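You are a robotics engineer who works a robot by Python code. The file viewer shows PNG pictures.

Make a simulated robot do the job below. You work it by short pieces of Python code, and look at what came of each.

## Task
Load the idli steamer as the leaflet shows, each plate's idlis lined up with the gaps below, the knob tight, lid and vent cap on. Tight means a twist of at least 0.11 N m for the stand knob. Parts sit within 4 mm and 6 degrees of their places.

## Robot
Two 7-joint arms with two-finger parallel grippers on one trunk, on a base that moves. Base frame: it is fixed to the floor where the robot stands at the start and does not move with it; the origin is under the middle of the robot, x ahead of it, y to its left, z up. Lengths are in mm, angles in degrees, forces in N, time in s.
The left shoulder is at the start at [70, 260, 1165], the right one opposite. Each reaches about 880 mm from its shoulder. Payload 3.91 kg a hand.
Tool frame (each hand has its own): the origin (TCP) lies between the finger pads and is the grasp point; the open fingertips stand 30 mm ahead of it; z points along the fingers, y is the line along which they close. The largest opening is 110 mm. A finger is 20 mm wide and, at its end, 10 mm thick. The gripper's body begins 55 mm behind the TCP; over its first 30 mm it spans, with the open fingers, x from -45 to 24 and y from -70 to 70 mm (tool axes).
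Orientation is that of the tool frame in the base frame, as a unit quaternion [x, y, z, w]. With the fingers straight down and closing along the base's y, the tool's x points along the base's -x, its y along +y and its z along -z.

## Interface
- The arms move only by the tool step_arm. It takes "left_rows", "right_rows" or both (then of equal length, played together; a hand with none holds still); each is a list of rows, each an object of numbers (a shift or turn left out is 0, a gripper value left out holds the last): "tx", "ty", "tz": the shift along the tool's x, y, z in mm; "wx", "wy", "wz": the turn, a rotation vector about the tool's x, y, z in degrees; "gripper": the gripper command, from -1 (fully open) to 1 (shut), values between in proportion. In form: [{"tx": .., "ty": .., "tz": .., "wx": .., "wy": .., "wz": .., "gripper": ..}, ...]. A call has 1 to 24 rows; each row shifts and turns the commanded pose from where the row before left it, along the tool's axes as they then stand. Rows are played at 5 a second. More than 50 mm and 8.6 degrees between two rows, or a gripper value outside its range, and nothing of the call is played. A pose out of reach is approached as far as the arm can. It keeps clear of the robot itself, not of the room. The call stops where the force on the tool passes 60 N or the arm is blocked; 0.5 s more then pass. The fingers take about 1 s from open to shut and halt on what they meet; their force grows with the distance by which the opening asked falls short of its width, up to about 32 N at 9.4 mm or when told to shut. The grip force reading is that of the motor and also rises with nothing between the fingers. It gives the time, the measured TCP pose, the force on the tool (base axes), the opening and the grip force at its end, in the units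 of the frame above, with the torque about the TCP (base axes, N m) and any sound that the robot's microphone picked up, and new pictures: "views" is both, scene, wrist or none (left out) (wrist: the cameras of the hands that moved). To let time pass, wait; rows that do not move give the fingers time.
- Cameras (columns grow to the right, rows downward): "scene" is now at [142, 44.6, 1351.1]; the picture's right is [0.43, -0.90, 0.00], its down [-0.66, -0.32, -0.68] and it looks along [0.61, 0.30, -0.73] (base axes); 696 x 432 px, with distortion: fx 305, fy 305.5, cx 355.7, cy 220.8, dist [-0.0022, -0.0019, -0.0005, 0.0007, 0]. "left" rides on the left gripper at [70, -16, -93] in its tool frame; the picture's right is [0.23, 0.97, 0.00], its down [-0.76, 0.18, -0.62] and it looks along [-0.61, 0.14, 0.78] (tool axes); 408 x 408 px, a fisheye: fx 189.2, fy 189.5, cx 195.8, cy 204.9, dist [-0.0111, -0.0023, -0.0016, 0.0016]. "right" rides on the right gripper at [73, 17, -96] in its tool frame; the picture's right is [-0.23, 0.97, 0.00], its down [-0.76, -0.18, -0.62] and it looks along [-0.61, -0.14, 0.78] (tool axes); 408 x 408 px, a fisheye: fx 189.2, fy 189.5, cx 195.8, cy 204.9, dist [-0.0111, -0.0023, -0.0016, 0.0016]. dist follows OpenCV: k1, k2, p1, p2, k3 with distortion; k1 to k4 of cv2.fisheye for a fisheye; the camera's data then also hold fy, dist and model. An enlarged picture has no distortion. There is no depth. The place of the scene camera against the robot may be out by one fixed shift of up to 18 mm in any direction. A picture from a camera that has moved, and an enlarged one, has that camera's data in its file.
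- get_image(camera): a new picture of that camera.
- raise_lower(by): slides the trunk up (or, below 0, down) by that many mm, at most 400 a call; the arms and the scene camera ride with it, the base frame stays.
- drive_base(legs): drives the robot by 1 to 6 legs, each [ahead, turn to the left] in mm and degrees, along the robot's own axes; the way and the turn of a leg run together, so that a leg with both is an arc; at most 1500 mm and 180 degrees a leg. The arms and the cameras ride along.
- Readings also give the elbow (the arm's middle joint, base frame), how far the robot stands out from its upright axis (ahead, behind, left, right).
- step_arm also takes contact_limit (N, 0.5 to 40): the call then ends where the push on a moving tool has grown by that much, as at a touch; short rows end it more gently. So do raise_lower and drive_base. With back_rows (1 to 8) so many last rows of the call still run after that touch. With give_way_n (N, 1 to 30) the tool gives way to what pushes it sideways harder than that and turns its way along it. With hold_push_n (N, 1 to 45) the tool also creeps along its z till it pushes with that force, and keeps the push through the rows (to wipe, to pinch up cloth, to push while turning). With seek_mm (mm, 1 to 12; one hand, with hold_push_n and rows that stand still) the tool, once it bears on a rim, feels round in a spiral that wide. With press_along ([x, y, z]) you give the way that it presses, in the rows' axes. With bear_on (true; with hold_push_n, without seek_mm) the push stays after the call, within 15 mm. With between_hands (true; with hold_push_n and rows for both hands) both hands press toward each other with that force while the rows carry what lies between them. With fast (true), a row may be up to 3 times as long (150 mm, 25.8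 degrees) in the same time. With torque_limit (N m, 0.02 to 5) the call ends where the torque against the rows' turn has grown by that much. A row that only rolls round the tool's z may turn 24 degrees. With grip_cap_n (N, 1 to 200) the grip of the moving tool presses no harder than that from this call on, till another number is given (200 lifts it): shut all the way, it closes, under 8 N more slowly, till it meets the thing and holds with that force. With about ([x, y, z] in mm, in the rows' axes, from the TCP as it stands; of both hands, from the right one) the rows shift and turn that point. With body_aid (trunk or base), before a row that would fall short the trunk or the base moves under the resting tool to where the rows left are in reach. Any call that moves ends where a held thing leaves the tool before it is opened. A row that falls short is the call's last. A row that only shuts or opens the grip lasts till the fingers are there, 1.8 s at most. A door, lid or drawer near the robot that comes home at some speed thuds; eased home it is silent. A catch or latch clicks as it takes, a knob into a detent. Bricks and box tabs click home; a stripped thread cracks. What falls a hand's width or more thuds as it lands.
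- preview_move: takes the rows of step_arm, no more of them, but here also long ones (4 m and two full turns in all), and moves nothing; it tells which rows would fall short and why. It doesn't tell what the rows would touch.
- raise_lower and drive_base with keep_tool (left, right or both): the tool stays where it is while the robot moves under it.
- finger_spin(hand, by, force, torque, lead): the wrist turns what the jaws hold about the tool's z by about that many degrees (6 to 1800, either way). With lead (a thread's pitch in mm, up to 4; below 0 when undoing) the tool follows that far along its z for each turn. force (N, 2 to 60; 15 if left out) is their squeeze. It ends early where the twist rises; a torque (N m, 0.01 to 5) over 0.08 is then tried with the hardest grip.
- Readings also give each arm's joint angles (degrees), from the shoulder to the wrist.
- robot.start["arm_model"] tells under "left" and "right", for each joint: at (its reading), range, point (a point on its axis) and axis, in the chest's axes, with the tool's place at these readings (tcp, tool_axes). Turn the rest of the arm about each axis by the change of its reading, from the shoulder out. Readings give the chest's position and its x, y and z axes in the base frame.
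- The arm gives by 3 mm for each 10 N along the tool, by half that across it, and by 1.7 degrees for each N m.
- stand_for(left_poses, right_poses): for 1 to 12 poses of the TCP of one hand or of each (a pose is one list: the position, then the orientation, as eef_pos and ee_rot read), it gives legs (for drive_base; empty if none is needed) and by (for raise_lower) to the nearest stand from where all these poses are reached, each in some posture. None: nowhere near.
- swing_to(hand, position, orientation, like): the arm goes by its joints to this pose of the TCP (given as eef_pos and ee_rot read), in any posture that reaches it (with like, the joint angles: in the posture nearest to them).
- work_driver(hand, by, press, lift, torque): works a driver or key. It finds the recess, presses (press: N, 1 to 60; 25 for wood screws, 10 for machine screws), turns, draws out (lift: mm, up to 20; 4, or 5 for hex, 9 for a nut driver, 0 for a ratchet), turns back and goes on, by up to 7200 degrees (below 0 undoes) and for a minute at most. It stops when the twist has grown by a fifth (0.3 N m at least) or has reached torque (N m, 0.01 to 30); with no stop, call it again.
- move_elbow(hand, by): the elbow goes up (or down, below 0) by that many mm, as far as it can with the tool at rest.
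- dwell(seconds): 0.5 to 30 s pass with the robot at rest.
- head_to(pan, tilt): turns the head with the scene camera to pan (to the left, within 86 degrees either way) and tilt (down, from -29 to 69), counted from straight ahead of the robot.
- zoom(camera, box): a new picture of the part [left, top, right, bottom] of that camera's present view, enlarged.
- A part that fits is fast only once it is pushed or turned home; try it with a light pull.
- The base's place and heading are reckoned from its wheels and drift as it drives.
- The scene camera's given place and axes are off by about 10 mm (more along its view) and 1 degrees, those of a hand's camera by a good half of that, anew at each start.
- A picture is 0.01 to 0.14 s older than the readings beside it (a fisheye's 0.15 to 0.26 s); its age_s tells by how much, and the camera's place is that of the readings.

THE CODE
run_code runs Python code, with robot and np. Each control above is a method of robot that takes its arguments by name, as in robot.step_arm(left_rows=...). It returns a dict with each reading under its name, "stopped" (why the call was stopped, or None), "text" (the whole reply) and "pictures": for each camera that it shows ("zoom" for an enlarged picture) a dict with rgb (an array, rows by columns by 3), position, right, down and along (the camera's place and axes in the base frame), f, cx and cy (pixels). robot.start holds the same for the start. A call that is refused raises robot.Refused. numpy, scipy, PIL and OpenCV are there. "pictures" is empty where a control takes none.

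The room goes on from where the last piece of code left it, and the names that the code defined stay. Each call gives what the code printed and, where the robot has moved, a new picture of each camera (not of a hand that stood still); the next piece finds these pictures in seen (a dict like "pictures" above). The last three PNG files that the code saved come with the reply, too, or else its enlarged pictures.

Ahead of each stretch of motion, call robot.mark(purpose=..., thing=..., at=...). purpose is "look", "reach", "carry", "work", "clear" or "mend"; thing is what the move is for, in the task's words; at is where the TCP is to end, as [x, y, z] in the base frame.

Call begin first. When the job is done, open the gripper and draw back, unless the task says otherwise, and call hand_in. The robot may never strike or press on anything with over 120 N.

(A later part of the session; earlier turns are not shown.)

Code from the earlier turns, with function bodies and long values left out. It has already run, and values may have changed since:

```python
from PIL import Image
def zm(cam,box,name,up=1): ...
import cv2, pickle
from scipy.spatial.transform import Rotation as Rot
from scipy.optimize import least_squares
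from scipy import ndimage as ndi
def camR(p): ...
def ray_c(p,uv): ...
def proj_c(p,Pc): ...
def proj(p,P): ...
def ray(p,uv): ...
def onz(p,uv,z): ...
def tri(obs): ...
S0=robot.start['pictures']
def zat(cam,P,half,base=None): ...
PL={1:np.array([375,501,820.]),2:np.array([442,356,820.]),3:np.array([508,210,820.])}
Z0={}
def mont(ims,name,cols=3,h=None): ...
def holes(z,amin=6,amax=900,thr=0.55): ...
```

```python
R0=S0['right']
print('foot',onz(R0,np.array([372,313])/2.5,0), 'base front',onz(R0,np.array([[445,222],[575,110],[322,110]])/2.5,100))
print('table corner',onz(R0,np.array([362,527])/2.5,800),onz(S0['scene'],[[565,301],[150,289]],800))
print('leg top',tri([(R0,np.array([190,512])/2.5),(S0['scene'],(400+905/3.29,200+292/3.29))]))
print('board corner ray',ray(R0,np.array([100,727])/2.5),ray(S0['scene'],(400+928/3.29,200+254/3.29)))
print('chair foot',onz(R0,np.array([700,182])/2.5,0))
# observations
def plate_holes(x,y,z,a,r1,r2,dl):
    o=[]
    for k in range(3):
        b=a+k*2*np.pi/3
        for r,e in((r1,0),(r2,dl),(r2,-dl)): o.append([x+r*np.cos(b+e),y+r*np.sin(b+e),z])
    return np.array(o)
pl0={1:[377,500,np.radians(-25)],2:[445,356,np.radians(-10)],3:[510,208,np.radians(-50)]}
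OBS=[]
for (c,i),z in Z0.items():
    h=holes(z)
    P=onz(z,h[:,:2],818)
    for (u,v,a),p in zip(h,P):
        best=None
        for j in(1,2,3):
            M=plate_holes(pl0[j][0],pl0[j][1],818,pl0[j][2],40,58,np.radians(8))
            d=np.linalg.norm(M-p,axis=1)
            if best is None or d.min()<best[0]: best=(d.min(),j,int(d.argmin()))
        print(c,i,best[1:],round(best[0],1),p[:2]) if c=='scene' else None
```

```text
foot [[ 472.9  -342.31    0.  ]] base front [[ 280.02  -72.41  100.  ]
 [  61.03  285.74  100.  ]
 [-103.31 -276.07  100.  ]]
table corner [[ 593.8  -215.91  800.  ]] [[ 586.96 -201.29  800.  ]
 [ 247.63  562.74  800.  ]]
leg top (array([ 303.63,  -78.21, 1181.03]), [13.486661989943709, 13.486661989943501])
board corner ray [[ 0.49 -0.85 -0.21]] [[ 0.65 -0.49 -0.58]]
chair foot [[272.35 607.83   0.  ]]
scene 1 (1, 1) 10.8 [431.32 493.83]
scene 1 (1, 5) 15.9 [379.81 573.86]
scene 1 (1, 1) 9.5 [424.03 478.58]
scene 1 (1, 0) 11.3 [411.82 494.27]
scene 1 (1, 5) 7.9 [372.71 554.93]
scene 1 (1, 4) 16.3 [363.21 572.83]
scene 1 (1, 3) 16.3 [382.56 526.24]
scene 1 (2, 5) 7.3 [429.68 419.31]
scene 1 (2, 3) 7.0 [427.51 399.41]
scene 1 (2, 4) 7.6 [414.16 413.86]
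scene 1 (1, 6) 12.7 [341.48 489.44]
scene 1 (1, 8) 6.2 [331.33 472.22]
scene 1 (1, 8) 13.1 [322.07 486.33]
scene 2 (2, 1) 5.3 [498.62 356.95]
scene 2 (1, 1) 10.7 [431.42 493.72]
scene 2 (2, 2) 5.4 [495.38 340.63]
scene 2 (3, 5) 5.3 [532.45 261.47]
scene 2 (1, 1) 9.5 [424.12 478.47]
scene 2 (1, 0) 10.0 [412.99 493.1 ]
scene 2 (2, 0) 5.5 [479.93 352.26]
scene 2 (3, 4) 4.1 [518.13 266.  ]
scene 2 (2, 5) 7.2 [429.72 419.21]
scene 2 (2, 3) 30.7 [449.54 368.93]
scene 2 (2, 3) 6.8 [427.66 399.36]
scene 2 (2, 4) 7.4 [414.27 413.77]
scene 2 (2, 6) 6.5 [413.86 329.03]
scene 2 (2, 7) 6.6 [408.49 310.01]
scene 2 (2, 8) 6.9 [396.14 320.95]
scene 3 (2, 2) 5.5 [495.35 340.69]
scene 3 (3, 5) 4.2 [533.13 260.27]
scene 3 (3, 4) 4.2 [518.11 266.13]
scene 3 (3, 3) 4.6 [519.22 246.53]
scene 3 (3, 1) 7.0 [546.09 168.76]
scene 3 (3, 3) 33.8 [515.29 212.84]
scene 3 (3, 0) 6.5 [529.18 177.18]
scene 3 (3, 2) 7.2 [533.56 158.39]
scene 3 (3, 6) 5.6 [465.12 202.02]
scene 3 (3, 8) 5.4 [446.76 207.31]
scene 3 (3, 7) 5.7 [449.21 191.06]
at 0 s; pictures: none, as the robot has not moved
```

```python
pl0={1:[377,507,np.radians(-23)],2:[444,361,np.radians(-12)],3:[508,211,np.radians(-53)]}
HOBS=[]
off={'scene':np.array([0,0]),'left':np.array([2,-5]),'right':np.array([3,-2])}
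for (c,i),z in Z0.items():
    h=holes(z); 
    if c=='right' and i==1: continue
    P=onz(z,h[:,:2],818)
    P[:,:2]-=off[c]
    med=np.median(h[:,2]); n=0
    for (u,v,a),p in zip(h,P):
        if a>2.2*med or a<0.45*med: continue
        best=None
        for j in(1,2,3):
            M=plate_holes(pl0[j][0],pl0[j][1],818,pl0[j][2],40,58,np.radians(8))
            d=np.linalg.norm(M-p,axis=1)
            if best is None or d.min()<best[0]: best=(d.min(),j,int(d.argmin()))
        if (best[1]==i or (c=='right' and i==2 and best[1]==1)) and best[0]<14: HOBS.append((c,z,(u,v),best[1],best[2])); print(c,i,best[1:],round(best[0],1),end=' | ')
def corr(p,d):
    q=dict(p); R=camR(p)
    q['position']=np.array(p['position'])+R@d[3:]
    R2=R@Rot.from_rotvec(np.radians(d[:3])).as_matrix()
    q['right'],q['down'],q['along']=R2.T
    return q
CN=['scene','left','right']
def res0(x,full=False):
    D={c:x[6*k:6*k+6] for k,c in enumerate(CN)}
    pl=x[18:27].reshape(3,3); z,r1,r2,dl=x[27:31]
    M={j:plate_holes(pl[j-1,0],pl[j-1,1],z,pl[j-1,2],r1,r2,dl) for j in(1,2,3)}
    r=[]
    for c,p,uv,j,k in HOBS:
        q=corr(p,D[c]); r.append(np.cross(M[j][k]-q['position'],ray(q,uv)[0]))
    r=np.array(r)
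    if full: return r
    pr=[D['scene'][:3]/0.7,D['scene'][3:]/np.array([9,9,13]),D['left'][:3]/0.4,D['left'][3:]/3.5,D['right'][:3]/0.4,D['right'][3:]/3.5]
    return np.r_[r.ravel()/0.25,np.concatenate(pr)]
x0=np.r_[np.zeros(18),np.array([pl0[j] for j in(1,2,3)]).ravel(),818,40,58,0.14]
s=least_squares(res0,x0,loss='soft_l1',f_scale=2)
print(); print(s.x[:18].reshape(3,6)); print(s.x[18:27].reshape(3,3)*[1,1,57.296],s.x[27:]); print(np.linalg.norm(res0(s.x,True),axis=1))
print(np.sqrt(np.diag(np.linalg.inv(s.jac.T@s.jac))))
DC={c:s.x[6*k:6*k+6] for k,c in enumerate(CN)}; X0=s.x
```

```text
scene 1 (1, 1) 2.5 | scene 1 (1, 5) 9.1 | scene 1 (1, 2) 3.1 | scene 1 (1, 0) 3.5 | scene 1 (1, 3) 8.3 | scene 1 (1, 4) 9.9 | scene 1 (1, 6) 7.4 | scene 1 (1, 7) 7.8 | scene 1 (1, 8) 8.6 | left 1 (1, 8) 3.2 | left 1 (1, 7) 3.5 | left 1 (1, 6) 2.6 | left 1 (1, 4) 1.5 | left 1 (1, 3) 0.7 | left 1 (1, 5) 1.7 | left 1 (1, 0) 3.0 | left 1 (1, 2) 4.0 | left 1 (1, 1) 3.7 | scene 2 (2, 1) 3.2 | scene 2 (2, 2) 3.2 | scene 2 (2, 0) 3.2 | scene 2 (2, 5) 4.3 | scene 2 (2, 3) 4.0 | scene 2 (2, 4) 4.4 | scene 2 (2, 6) 4.0 | scene 2 (2, 7) 4.2 | scene 2 (2, 8) 4.4 | left 2 (2, 8) 4.3 | left 2 (2, 7) 4.1 | left 2 (2, 6) 3.7 | left 2 (2, 4) 3.5 | left 2 (2, 3) 3.0 | left 2 (2, 5) 3.1 | left 2 (2, 0) 1.7 | left 2 (2, 2) 1.5 | left 2 (2, 1) 1.2 | right 2 (1, 8) 3.8 | right 2 (1, 7) 3.9 | right 2 (1, 6) 2.7 | right 2 (1, 0) 1.8 | right 2 (1, 2) 2.9 | right 2 (1, 1) 2.7 | right 2 (2, 4) 3.4 | right 2 (2, 8) 6.4 | right 2 (2, 5) 2.9 | right 2 (2, 3) 3.5 | right 2 (2, 7) 6.4 | right 2 (2, 6) 5.6 | right 2 (2, 0) 3.9 | right 2 (2, 2) 4.3 | right 2 (2, 1) 3.6 | scene 3 (3, 5) 4.8 | scene 3 (3, 4) 5.0 | scene 3 (3, 3) 4.6 | scene 3 (3, 1) 3.2 | scene 3 (3, 0) 3.4 | scene 3 (3, 2) 3.2 | scene 3 (3, 6) 5.2 |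 scene 3 (3, 8) 5.7 | scene 3 (3, 7) 5.7 | left 3 (3, 7) 5.4 | left 3 (3, 8) 5.0 | left 3 (3, 6) 4.4 | left 3 (3, 0) 4.0 | left 3 (3, 2) 4.8 | left 3 (3, 3) 1.5 | left 3 (3, 4) 1.0 | left 3 (3, 1) 4.4 | left 3 (3, 5) 0.5 | right 3 (3, 7) 7.0 | right 3 (3, 7) 9.8 | right 3 (3, 4) 4.9 | right 3 (3, 0) 9.0 | right 3 (3, 2) 9.9 | right 3 (3, 1) 9.3 | 
[[  0.19   1.67  -0.94 -13.    -2.44  -2.19]
 [ -0.06  -0.28   0.22  -5.31  -0.56  -5.28]
 [  0.32   0.    -0.07   4.53  -0.7    4.33]]
[[375.32 494.17 -25.93]
 [440.36 348.59 -10.95]
 [505.5  201.13 -50.97]] [828.86  39.84  57.78   0.14]
[ 0.1   0.11  0.05  0.05  0.07  0.03  0.05  0.06  0.04  0.05  0.02  0.    0.01  0.03  0.03  0.07  0.12  0.09  0.08  0.06  0.02  0.05  0.01  0.02  0.03  0.07
  0.06  0.1   0.03  0.07  0.07  0.17  0.13  0.1   0.06  0.13  0.06  0.04  0.03  0.08  0.12  0.15  0.07  0.21  0.06  0.09  0.16  0.08  0.05  0.28  0.01  0.02
  0.04  0.05  0.08  0.01  0.02  0.06  0.07  0.14  0.12  0.12  0.05  0.08  0.08  0.06  0.14  0.11  0.11 15.44  0.31  0.1   0.12  0.15  0.1 ]
[0.13 0.2  0.2  3.7  3.19 4.51 0.16 0.18 0.21 4.58 2.69 3.61 0.13 0.2  0.21 4.18 2.66 3.27 3.36 4.99 0.   3.7  3.72 0.   4.34 3.45 0.   6.86 0.58 0.84 0.  ]
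at 0 s; pictures: none, as the robot has not moved
```

```python
HOBS=[h for h,e in zip(HOBS,np.linalg.norm(res0(X0,True),axis=1)) if e<2]
def grid(z,name,up=2,step=50,pts=None,gain=1.0,gamma=1.0):
    im=cv2.resize(z['rgb'],None,fx=up,fy=up,interpolation=cv2.INTER_CUBIC)
    im=(np.clip((im/255.)**gamma*gain,0,1)*255).astype(np.uint8)
    H,W=z['rgb'].shape[:2]
    if step:
      for x in range(0,W,step):
        for y in range(0,H,step):
            cv2.drawMarker(im,(int((x+.5)*up-.5),int((y+.5)*up-.5)),(0,255,255),cv2.MARKER_CROSS,5,1)
        cv2.putText(im,str(x),(int(x*up),12),0,0.4,(255,255,0),1)
      for y in range(0,H,step): cv2.putText(im,str(y),(0,int(y*up)+4),0,0.4,(255,255,0),1)
    if pts is not None:
        for u,v in pts:
            if np.isfinite(u) and abs(u)<1e4 and abs(v)<1e4: cv2.circle(im,(int(round(((u+.5)*up-.5)*8)),int(round(((v+.5)*up-.5)*8))),8,(255,0,255),-1,cv2.LINE_AA,3)
    if name: Image.fromarray(im).save(name)
    return im
def C(z,c): return corr(z,DC[c])
zst=robot.zoom(camera='scene',box=[295,162,395,230])['pictures']['zoom']
zpot=robot.zoom(camera='scene',box=[440,200,552,276])['pictures']['zoom']
zf=robot.zoom(camera='left',box=[85,120,315,290])['pictures']['zoom']
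grid(zst,'a.png',gamma=0.6); grid(zpot,'b.png'); grid(zf,'c.png',3,gamma=0.6);
```

```text
at 0 s; pictures: a.png, b.png, c.png
```

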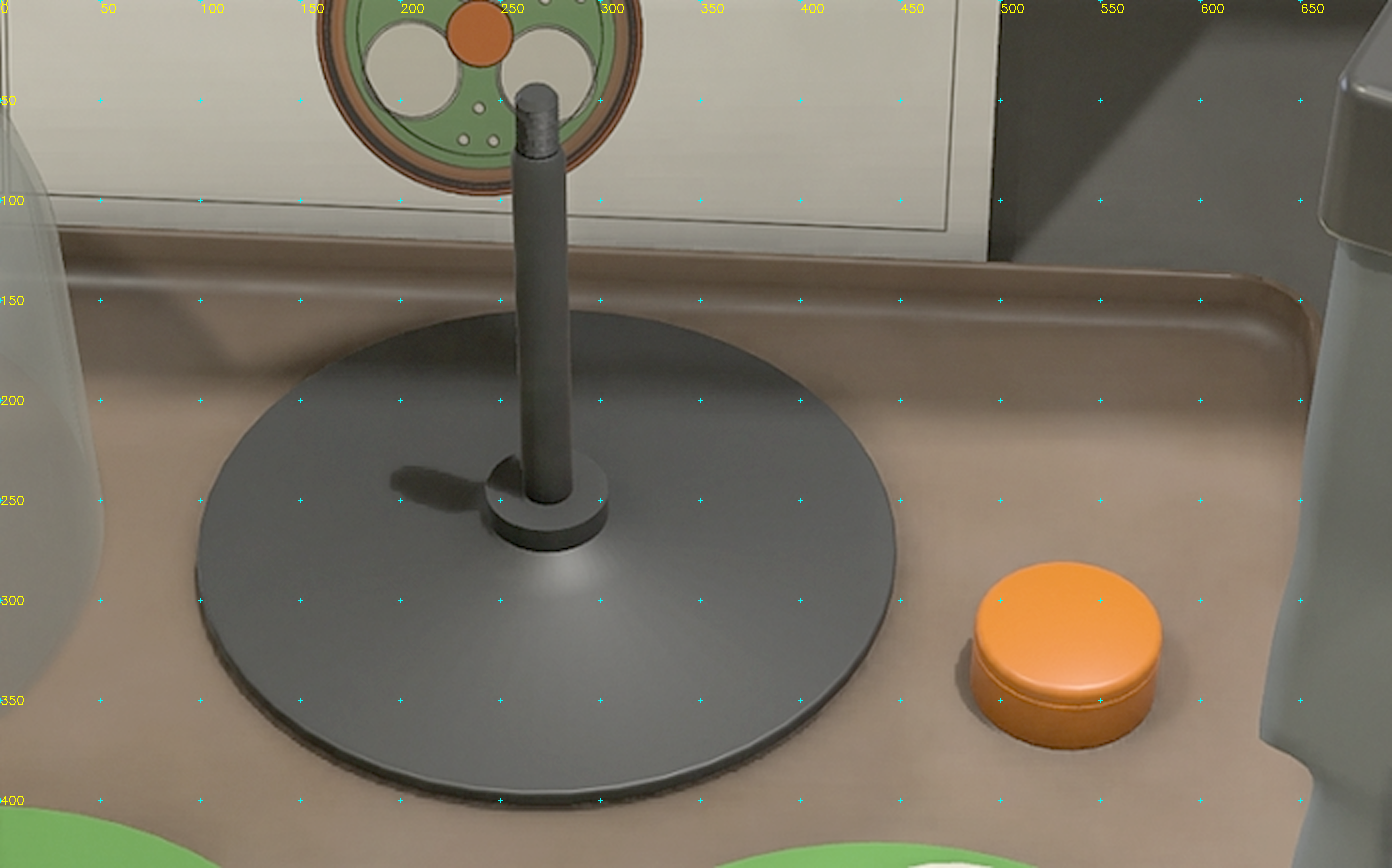

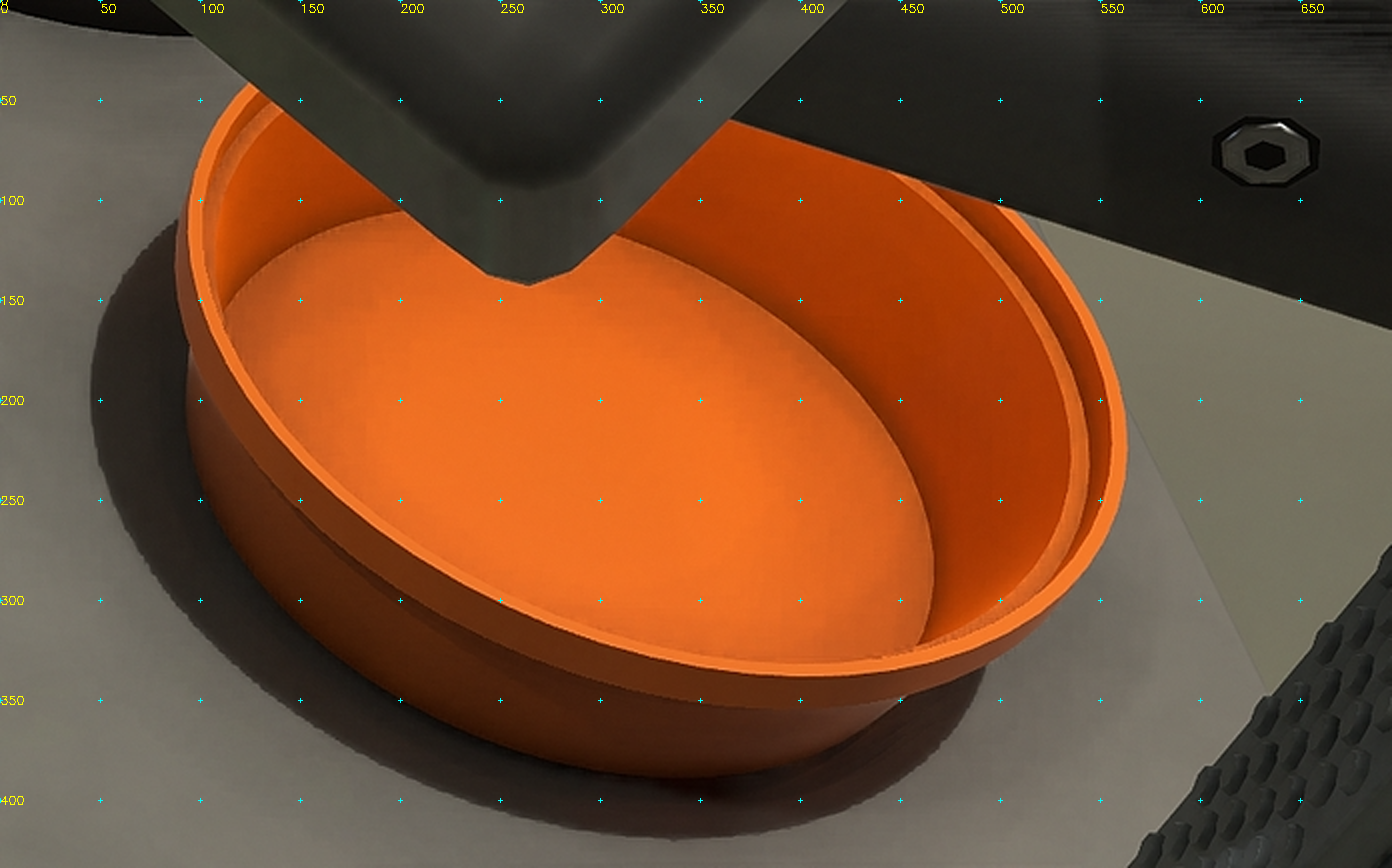

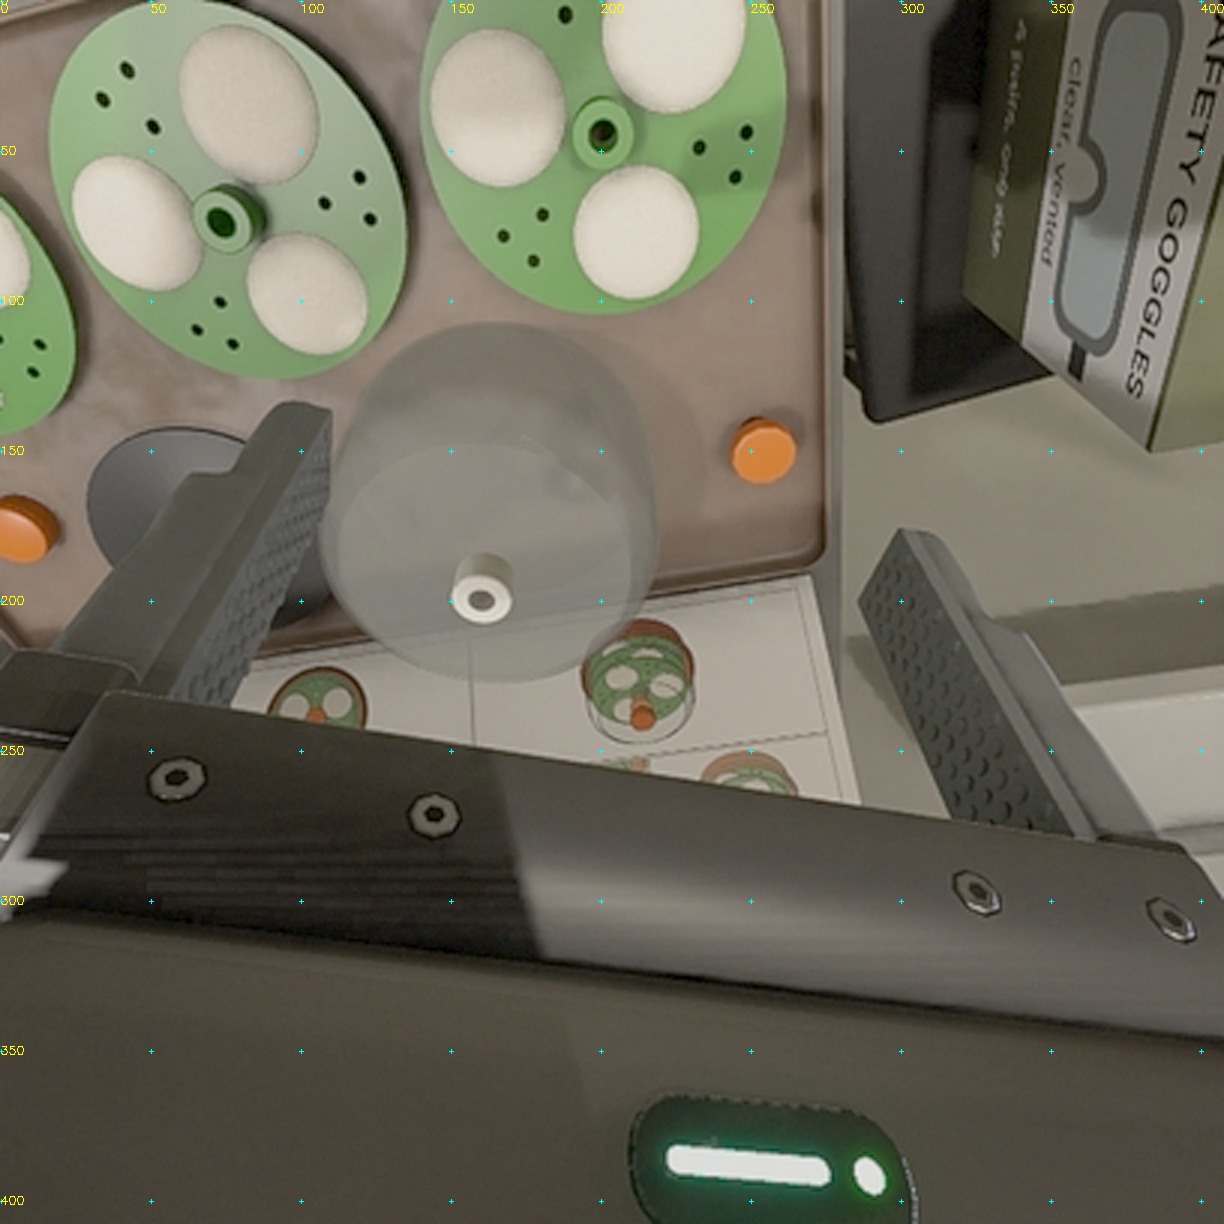

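```python
def tool_pose(r,h):
    return np.array(r[h+'_eef_pos'],float),Rot.from_quat(r[h+'_ee_rot']).as_matrix()
FZ={}
ims=[]
for h in('left','right'):
    t,R=tool_pose(robot.start,h)
    print(h,R.T@(S0[h]['position']-t))
    for sg in(-1,1):
        z=zat(h,t+R@np.array([0,sg*55,18.]),36,S0[h]); FZ[h,sg]=z
        pts=proj(z,np.array([t+R@np.array([x,sg*y,30.]) for x in(-10,10) for y in (55,65)]))
        ims.append(grid(z,None,1.5,pts=pts,gamma=0.55))
mont(ims,'a.png',2)
```

```text
left [ 72.5 -16.5 -92.2]
right [ 73.6  15.9 -94.9]
at 0 s; pictures: a.png
```

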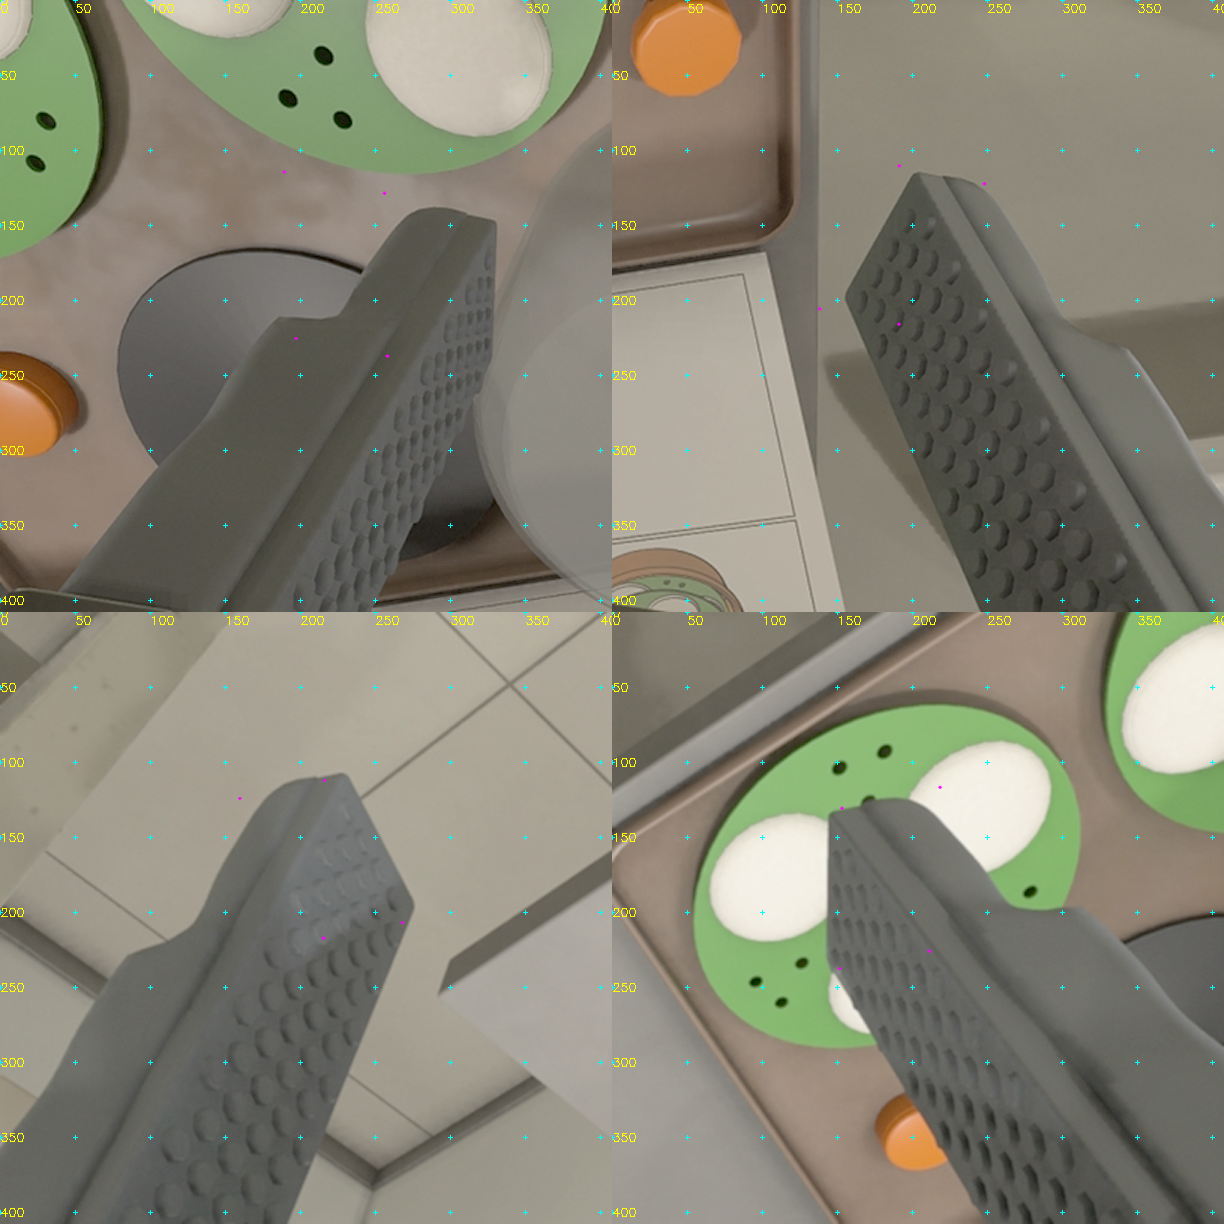

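```python
OFF={'left':np.array([70.4,-15.7,-93.3]),'right':np.array([73.3,17.0,-96.1])}
RCT={}
for h in('left','right'):
    Rt=np.array(robot.start['chest axes']).T@np.array(robot.start['arm_model'][h]['tool_axes']).T
    Rt=Rot.from_matrix(Rt).as_matrix(); RCT[h]=Rt.T@camR(S0[h])
def tool_of(p,h):
    R=camR(p)@RCT[h].T; return p['position']-R@OFF[h],R
FOBS=[('left',FZ['left',-1],(330.7,146.5),(1,-1),55.),('left',FZ['left',-1],(328.5,240),(-1,-1),55.),('left',FZ['left',1],(203,114.2),(1,1),55.),('left',FZ['left',1],(155,198.5),(-1,1),55.),
('right',FZ['right',-1],(231.3,107),(1,-1),55.),('right',FZ['right',-1],(276.5,196),(-1,-1),55.),('right',FZ['right',1],(144.5,133.7),(1,1),55.),('right',FZ['right',1],(143.7,235),(-1,1),55.)]
def res1(x,full=False):
    r=[]
    w,dg,zt=x[31:34]
    for h,p,uv,(sx,sy),g in FOBS:
        t,R=tool_of(p,h); k=CN.index(h); q=corr(p,x[6*k:6*k+6])
        r.append(np.cross(t+R@[sx*w,sy*(g+dg),zt]-q['position'],ray(q,uv)[0]))
    r=np.array(r)
    if full: return r
    return np.r_[res0(x[:31]),r.ravel()/0.25,(w-10)/1,dg/0.7,(zt-30)/0.7]
s=least_squares(res1,np.r_[X0,10,0,30],loss='soft_l1',f_scale=2)
print(s.x[:18].reshape(3,6)); print(s.x[18:27].reshape(3,3)*[1,1,57.296],s.x[27:]); print(np.linalg.norm(res1(s.x,True),axis=1))
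print(np.sqrt(np.diag(np.linalg.inv(s.jac.T@s.jac))))
DC={c:s.x[6*k:6*k+6] for k,c in enumerate(CN)}; X1=s.x
ims=[]
zk=robot.zoom(camera='scene',box=[190,180,230,212])['pictures']['zoom']
zl=robot.zoom(camera='scene',box=[205,155,325,230])['pictures']['zoom']
grid(zk,'a.png');grid(zl,'b.png',gamma=0.8)
grid(Z0['scene',3],'c.png');
```

```text
[[  0.17   1.49  -1.18  -8.08  -1.59 -10.13]
 [ -0.08  -0.09  -0.04  -7.44  -2.07 -11.2 ]
 [  0.23   0.06  -0.31  -1.72   0.62  -0.81]]
[[371.47 491.28 -25.62]
 [437.76 345.05 -10.66]
 [504.26 196.79 -50.62]] [829.94  40.14  58.2    0.14   9.45  -1.04  30.21]
[0.12 0.18 0.01 0.03 0.14 0.16 0.1  0.18]
[0.13 0.11 0.07 1.37 1.71 1.79 0.14 0.09 0.08 0.3  0.63 2.15 0.1  0.07 0.05 0.25 0.56 2.04 1.31 0.55 0.   1.42 0.32 0.   1.57 0.29 0.   2.48 0.1  0.12 0.
 0.17 0.75 0.7 ]
at 0 s; pictures: a.png, b.png, c.png
```

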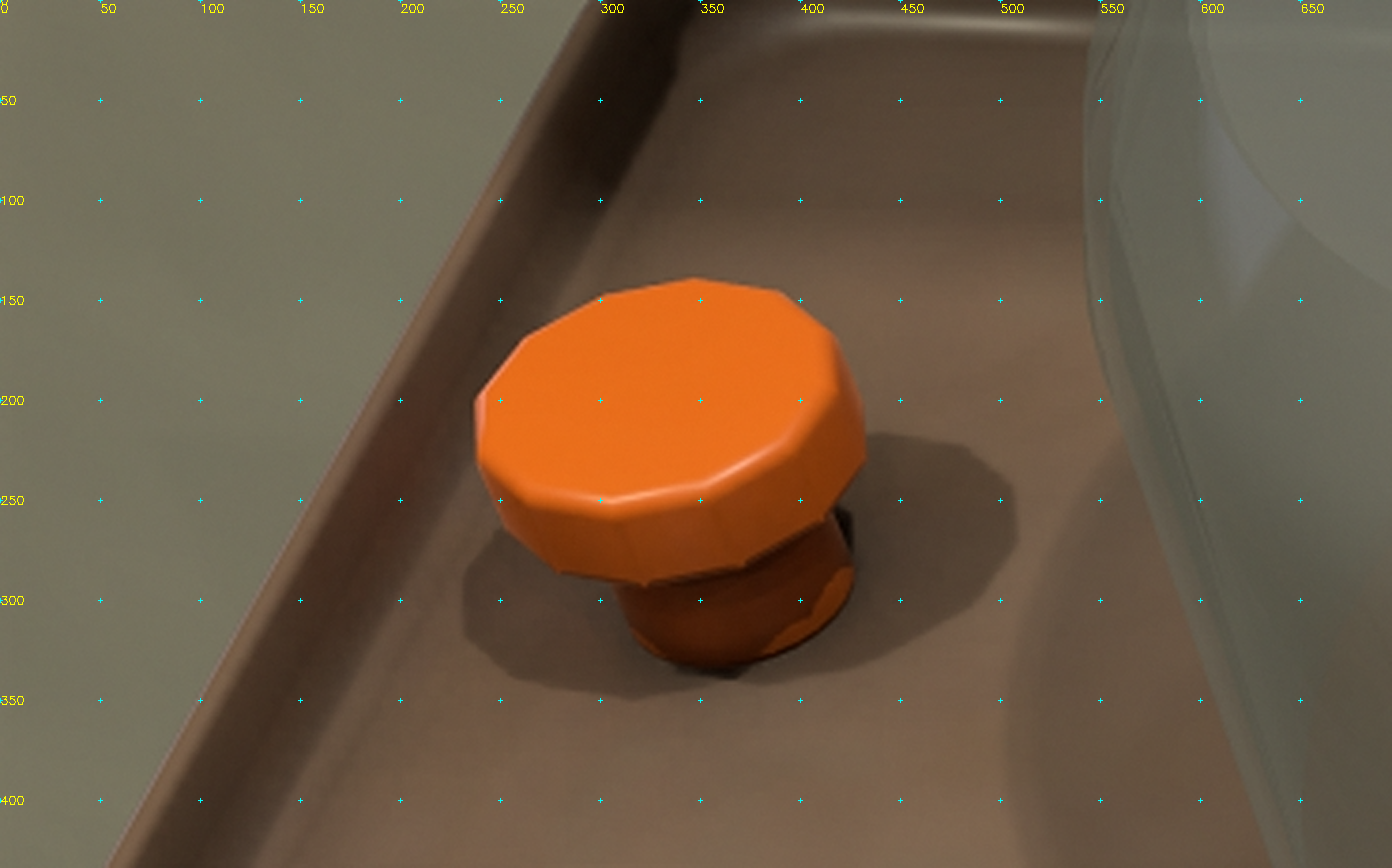

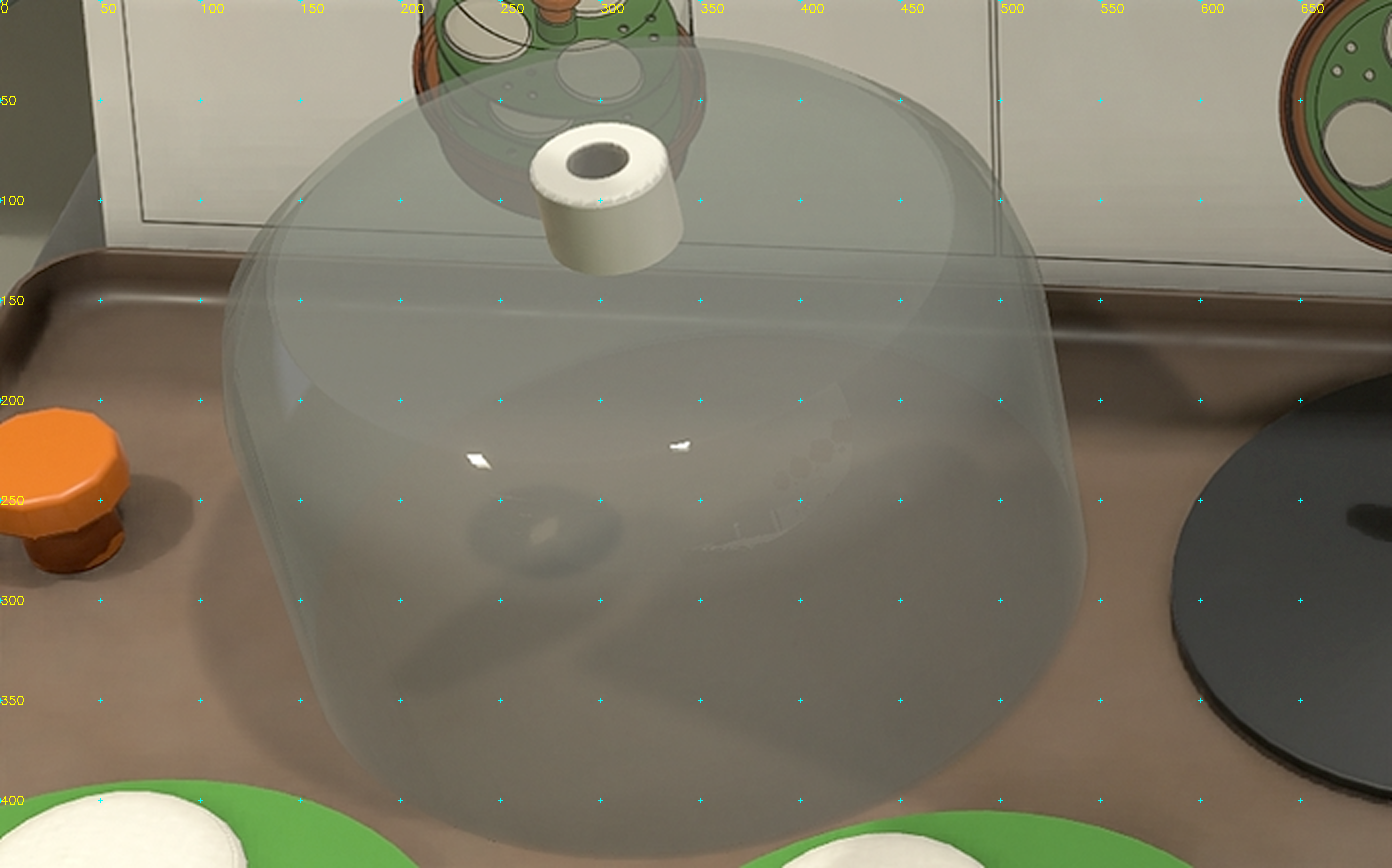

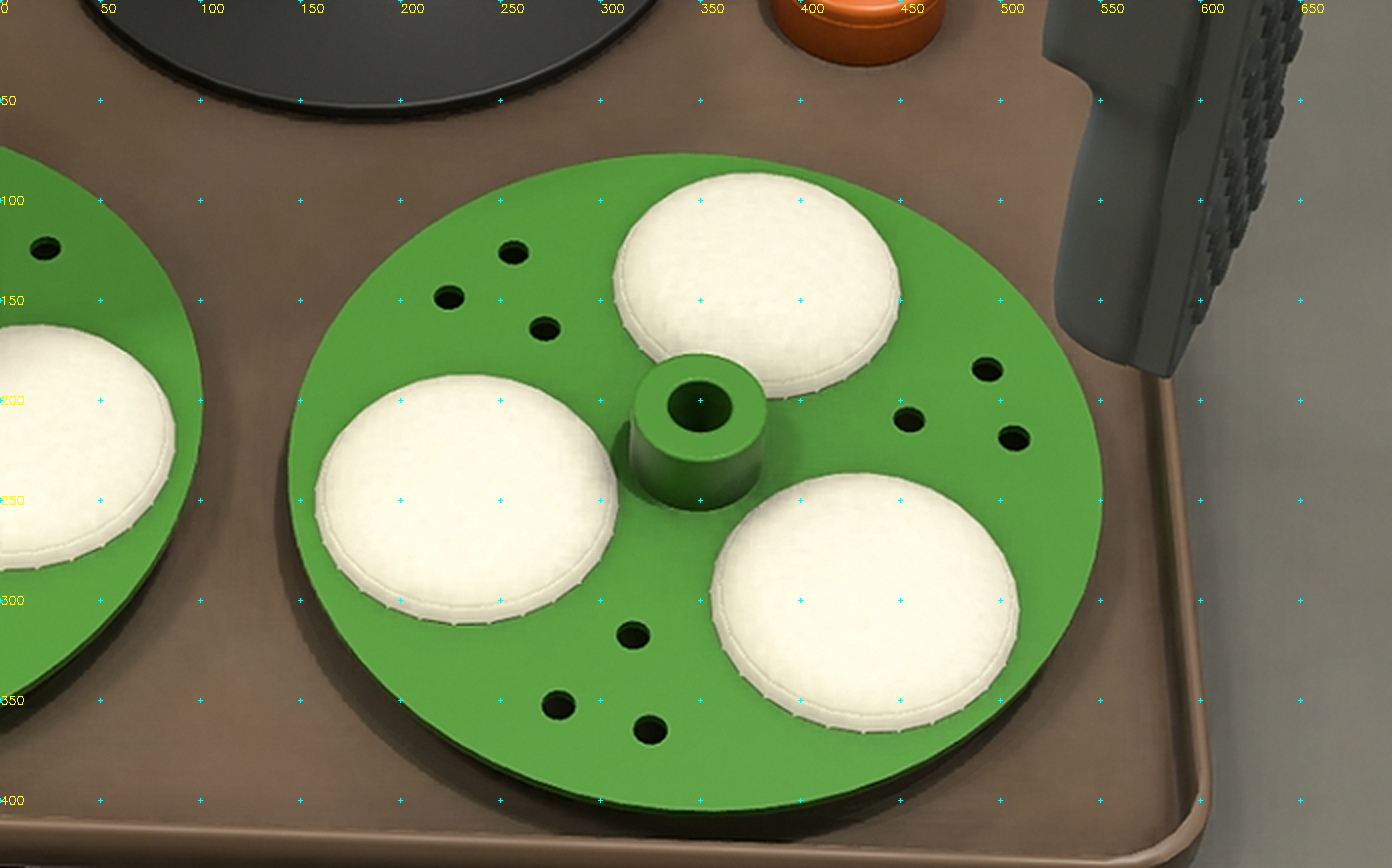

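```python
def px(pts,up): return (np.array(pts,float)+.5)/up-.5
def fitcirc(views,x0,z=None):
    def f(x):
        zz=x[3] if z is None else z
        return np.concatenate([np.linalg.norm(onz(p,uv,zz)[:,:2]-x[:2],axis=1)-x[2] for p,uv in views])
    s=least_squares(f,np.array(x0[:4 if z is None else 3],float),loss='soft_l1',f_scale=0.4)
    return s.x,float(np.sqrt(np.mean(s.fun**2)))
def onaxis(p,uv,xy):
    d=ray(p,uv)[0]; o=p['position']; t=(np.array(xy[:2])-o[:2])@d[:2]/(d[:2]@d[:2]); X=o+t*d
    return X[2].round(2),np.linalg.norm(X[:2]-xy[:2]).round(2)
def width(p,a,b,z): P=onz(p,[a,b],z); return np.linalg.norm(P[0]-P[1]).round(2)
q=C(zst,'scene')
st,e=fitcirc([(q,px([(197,560),(540,310),(895,550),(550,792),(300,378),(800,390),(250,690),(830,690)],2)),(C(FZ['left',-1],'left'),px([(118,370),(250,249),(160,287),(360,272),(158,467),(420,557),(492,505)],1.5))],[610,310,60,820])
print('stand base',st,e)
for n,uv in(('top',(537,98)),('shoulder',(538,148)),('collar',(547,488))): print(n,onaxis(q,px(uv,2),st))
print('rod w',width(q,px((512,170),2),px((566,170),2),895),'tip w',width(q,px((516,100),2),px((558,100),2),910),'collar',width(q,px((486,490),2),px((608,490),2),828))
q3=C(Z0['scene',3],'scene'); c3=X1[24:26]
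print('hub top',onaxis(q3,px((699.5,405),2),c3)); zh=onaxis(q3,px((699.5,405),2),c3)[0]
print('hub w',width(q3,px((633,405),2),px((767,405),2),zh),'hole',width(q3,px((667,405),2),px((732,405),2),zh))
print('plate',fitcirc([(q3,px([(289,470),(690,153),(1102,490),(700,808),(400,245),(1000,258)],2))],[500,200,70],X1[27]))
print('idli',fitcirc([(q3,px([(316,500),(465,625),(618,500),(370,600),(570,592)],2))],[500,200,26],X1[27]))
# knob, cap, nub
print('knob top',tri([(C(zk,'scene'),px((657,391),2)),(C(zf,'left'),px((764,452),3))]))
print('cap top',tri([(q,px((1068,628),2)),(C(Z0['left',3],'left'),(1137-816,391))]))
print('nub top',tri([(C(zl,'scene'),px((598,160),2)),(C(zf,'left'),px((481,600),3))]),tri([(C(zl,'scene'),px((598,160),2)),(C(Z0['right',2],'right'),(794-408,793-408))]))
qp=C(zpot,'scene')
rim=px([(188,220),(250,83),(230,400),(400,558),(600,648),(820,677),(1000,642),(1127,450),(1090,300),(1020,213)],2)
zpl=robot.zoom(camera='left',box=[0,158,55,222])['pictures']['zoom']; zpr=robot.zoom(camera='right',box=[165,195,240,255])['pictures']['zoom']
grid(zpl,'a.png',2);grid(zpr,'b.png',2);
```

```text
stand base [619.5  325.88  69.08 821.42] 0.6996143371051141
top (np.float64(929.78), np.float64(0.67))
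shoulder (np.float64(918.58), np.float64(0.6))
collar (np.float64(834.75), np.float64(0.5))
rod w 10.16 tip w 7.8 collar 24.13
hub top (np.float64(845.25), np.float64(0.02))
hub w 23.77 hole 11.53
plate (array([504.91, 196.81,  73.25]), 0.8170896263908172)
idli (array([477.2 , 229.1 ,  26.86]), 0.1588977336033397)
knob top (array([486.54, 602.18, 843.58]), [0.9691457430952753, 0.9691457430952474])
cap top (array([628.98, 219.73, 832.14]), [3.65696584958346, 3.656965849583465])
nub top (array([542.23, 477.81, 929.45]), [0.1328806859757734, 0.13288068597550137]) (array([540.3 , 475.7 , 931.57]), [0.07473931362370151, 0.0747393136235227])
at 0 s; pictures: a.png, b.png
```

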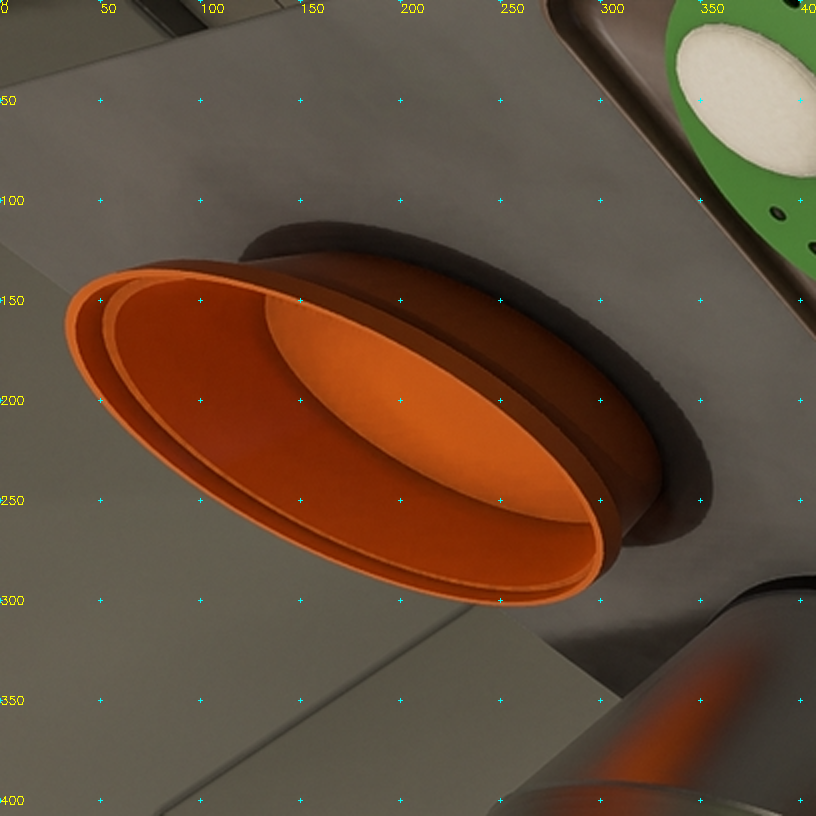

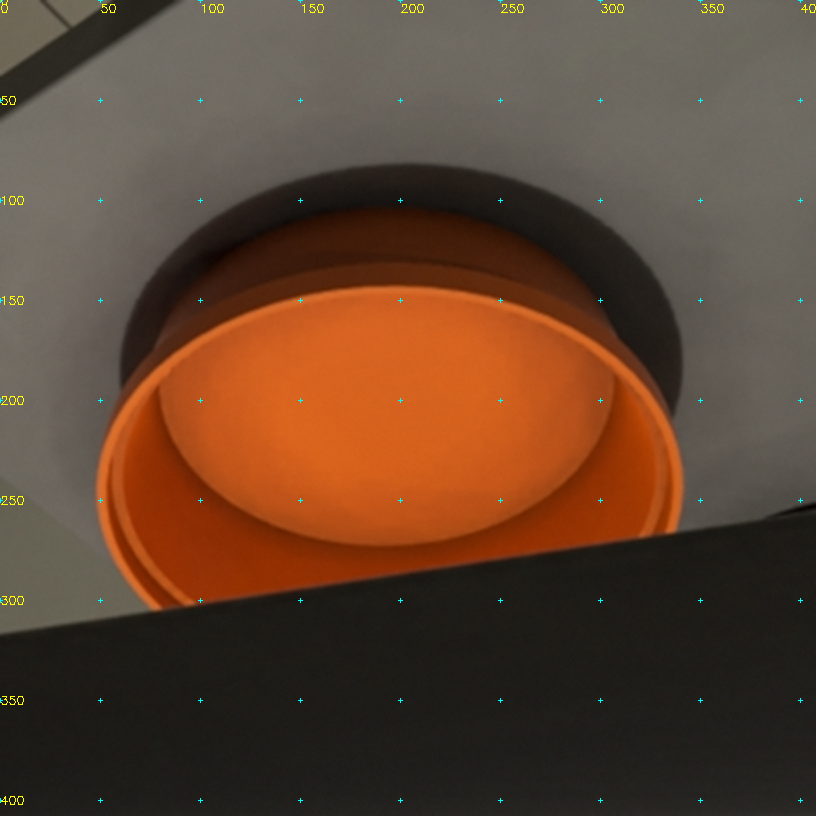

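```python
ql=C(zpl,'left'); qr=C(zpr,'right')
pr,e=fitcirc([(qp,rim),(ql,px([(66,325),(150,269),(300,293),(500,390),(604,545),(515,606),(300,545),(120,410)],2)),(qr,px([(97,495),(150,607),(180,350),(395,286),(600,342),(683,485)],2))],[660,-40,90,870]); print('rim',pr,e)
pf,e=fitcirc([(qp,px([(226,305),(300,241),(400,211),(620,234),(800,335),(900,460),(934,570),(920,640)],2)),(ql,px([(266,310),(300,387),(400,466),(500,508),(585,522)],2)),(qr,px([(161,400),(230,497),(380,546),(540,501),(614,390)],2))],[660,-40,70,820]); print('floor',pf,e)
pg,e=fitcirc([(qp,px([(216,230),(280,117),(890,173),(1000,280),(1070,450),(1040,575)],2)),(ql,px([(114,325),(200,451),(400,562),(500,585)],2)),(qr,px([(123,480),(196,602),(655,470)],2))],[660,-40,80,860]); print('ledge in',pg,e)
ZT=pf[3]
print('lid bottom',[fitcirc([(C(zl,'scene'),px([(1086,560),(1040,685),(900,795),(630,858),(420,815),(340,740)],2))],[540,477,80],z) for z in (815,818)])
print('knob w',width(C(zk,'scene'),px((476,410),2),px((840,360),2),843), 'knob bottom', onaxis(C(zk,'scene'),px((740,600),2),[486.5,602.2]))
print('nub w',width(C(zl,'scene'),px((530,172),2),px((668,160),2),928),'nub base',onaxis(C(zl,'scene'),px((615,232),2),[541.5,477]))
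for z in (830,832,834): print('cap',fitcirc([(q,px([(974,635),(1068,562),(1162,635),(1068,700)],2))],[630,220,17],z))
print('cap bottom',[fitcirc([(q,px([(973,685),(1000,727),(1068,749),(1130,730),(1157,695)],2))],[630,220,17],z)[0] for z in (815,817,819)])
print('stand bottom',[fitcirc([(q,px([(196,590),(250,705),(400,782),(550,803),(750,755),(870,640)],2))],[619,325,68],z)[0] for z in (815,817,819)])
def down(yaw): return (Rot.from_euler('z',yaw,degrees=True)*Rot.from_quat([0,1,0,0]))
poses=[list(p)+list(down(0).as_quat()) for p in([371,491,865],[619,326,930],[pr[0],pr[1],880],[pr[0],pr[1],1000],[486,602,865],[541,477,950])]
print(robot.stand_for(left_poses=[[float(a) for a in p] for p in poses])['text'])
```

```text
rim [679.4  -42.98  88.49 863.87] 1.9126446057542887
floor [676.09 -41.84  72.3  819.14] 0.8108562983185615
ledge in [678.24 -42.93  81.09 857.55] 0.4105984056843174
lid bottom [(array([544.13, 479.79,  83.01]), 0.5151428202275529), (array([541.86, 477.42,  82.56]), 0.5121766173542538)]
knob w 31.14 knob bottom (np.float64(818.22), np.float64(0.4))
nub w 26.08 nub base (np.float64(912.76), np.float64(0.18))
cap (array([635.56, 220.72,  18.41]), 0.26614489292571464)
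cap (array([633.66, 220.07,  18.34]), 0.26513862003451016)
cap (array([631.76, 219.43,  18.27]), 0.2641323620712914)
cap bottom [array([636.54, 220.58,  18.04]), array([634.7 , 219.96,  17.98]), array([632.85, 219.33,  17.91])]
stand bottom [array([622.93, 328.25,  69.61]), array([621.14, 327.22,  69.36]), array([619.34, 326.2 ,  69.1 ])]
legs: [[0.0, -26.6], [167.7, 0.0], [0.0, 26.6]]
by: 0.0
at 0 s; pictures: scene
```

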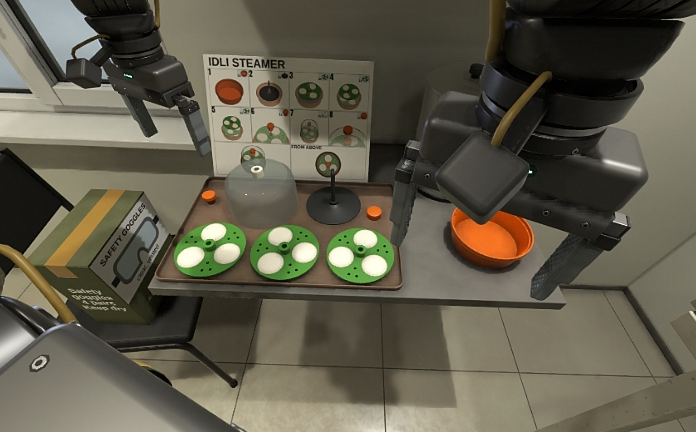

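```python
AM=robot.start['arm_model']
def fk(h,q):
    m=AM[h]; R=np.eye(3); t=np.zeros(3); pts=[]
    for a,p,ax,qq in zip(m['at'],m['point'],m['axis'],q):
        p=np.array(p); ax=np.array(ax)/np.linalg.norm(ax)
        pts.append(R@p+t)
        Rj=Rot.from_rotvec(ax*np.radians(qq-a)).as_matrix()
        t=R@(p-Rj@p)+t; R=R@Rj
    return R@np.array(m['tcp'])+t,R@np.array(m['tool_axes']).T,np.array(pts)
def rows_between(p0,R0,p1,R1,n,g=None):
    # equal rows, straight in the base frame
    rows=[]; rv=(R0.inv()*R1).as_rotvec(degrees=True)/n; R=R0
    for i in range(n):
        d=R.inv().apply((np.array(p1)-p0)/n)
        row=dict(tx=float(d[0]),ty=float(d[1]),tz=float(d[2]),wx=float(rv[0]),wy=float(rv[1]),wz=float(rv[2]))
        if g is not None: row['gripper']=g
        rows.append(row); R=R*Rot.from_rotvec(rv,degrees=True)
    return rows
def test(base,wps,h='left'):
    bx,by,bh=base; Rb=Rot.from_euler('z',bh,degrees=True)
    p=np.array(robot.start[h+'_eef_pos']); R=down(0); rows=[]
    for w in wps:
        p1=Rb.inv().apply(np.array(w[:3])-[bx,by,0]); R1=Rb.inv()*down(w[3])
        rows+=rows_between(p,R,p1,R1,1); p,R=p1,R1
    return robot.preview_move(**{h+'_rows':rows})
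wps=[(620,326,990,-30),(620,326,930,-30),(620,326,1000,-30),(678,-43,1000,-45),(678,-43,880,-45),(678,-43,1000,-45),(504,197,865,-20),(678,-43,1000,-60),(371,491,865,-30),(678,-43,1020,-60),(486,602,865,0),(678,-43,1060,-30),(678,-43,950,-150)]
for b in[(120,0,0),(150,0,0),(150,-25,-18),(130,-30,-25)]:
    r=test(b,wps); print(b,r['text'],'\n')
```

```text
Traceback (most recent call last):
  File "code15", line 29, in <module>
    r=test(b,wps); print(b,r['text'],'\n')
  File "code15", line 26, in test
    return robot.preview_move(**{h+'_rows':rows})
           ~~~~~~~~~~~~~~~~~~^^^^^^^^^^^^^^^^^^^^
Refused: row 12 goes too far
at 0 s; pictures: scene
```

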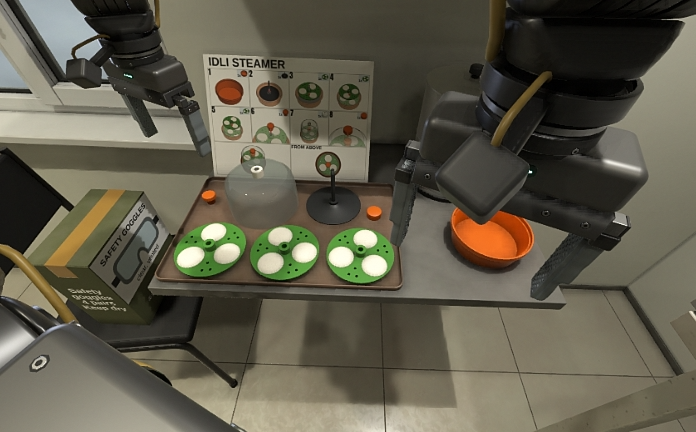

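```python
wps=[(620,326,990,-30),(620,326,930,-30),(620,326,1000,-30),(678,-43,1000,-45),(678,-43,880,-45),(678,-43,1000,-45),(371,491,865,-30),(486,602,865,0),(678,-43,1060,-30),(678,-43,950,-150)]
for b in[(120,0,0),(150,0,0),(150,-25,-18),(130,-30,-25)]:
    r=test(b,wps); print(b,r['text'],'\n')
print(r.keys())
```

```text
(120, 0, 0) left hand would fall short: row 4, 5, 6, 7, 9, 10 (row 4: joint 1, 2 at its end (1 is at the shoulder); short by 291.0 mm and 11.0 degrees; another posture of the arm reaches the last pose; with body_aid the robot looks for a place from which the rows are in reach) 

(150, 0, 0) left hand would fall short: row 4, 5, 6, 7, 8, 9, 10 (row 4: joint 1, 2 at its end (1 is at the shoulder); short by 276.0 mm and 11.0 degrees; another posture of the arm reaches the last pose; with body_aid the robot looks for a place from which the rows are in reach) 

(150, -25, -18) left hand would fall short: row 4, 5, 6, 7, 8, 9, 10 (row 4: joint 1, 2 at its end (1 is at the shoulder); short by 83.0 mm and 3.0 degrees; another posture of the arm reaches the last pose; with body_aid the robot looks for a place from which the rows are in reach) 

(130, -30, -25) left hand would fall short: row 4, 5, 6, 7, 8, 9, 10 (row 4: joint 1, 2 at its end (1 is at the shoulder); short by 18.0 mm and 1.0 degrees; another posture of the arm reaches the last pose; with body_aid the robot looks for a place from which the rows are in reach) 

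dict_keys(['stopped', 'text', 'left hand would fall short', 'pictures'])
at 0 s; pictures: scene
```

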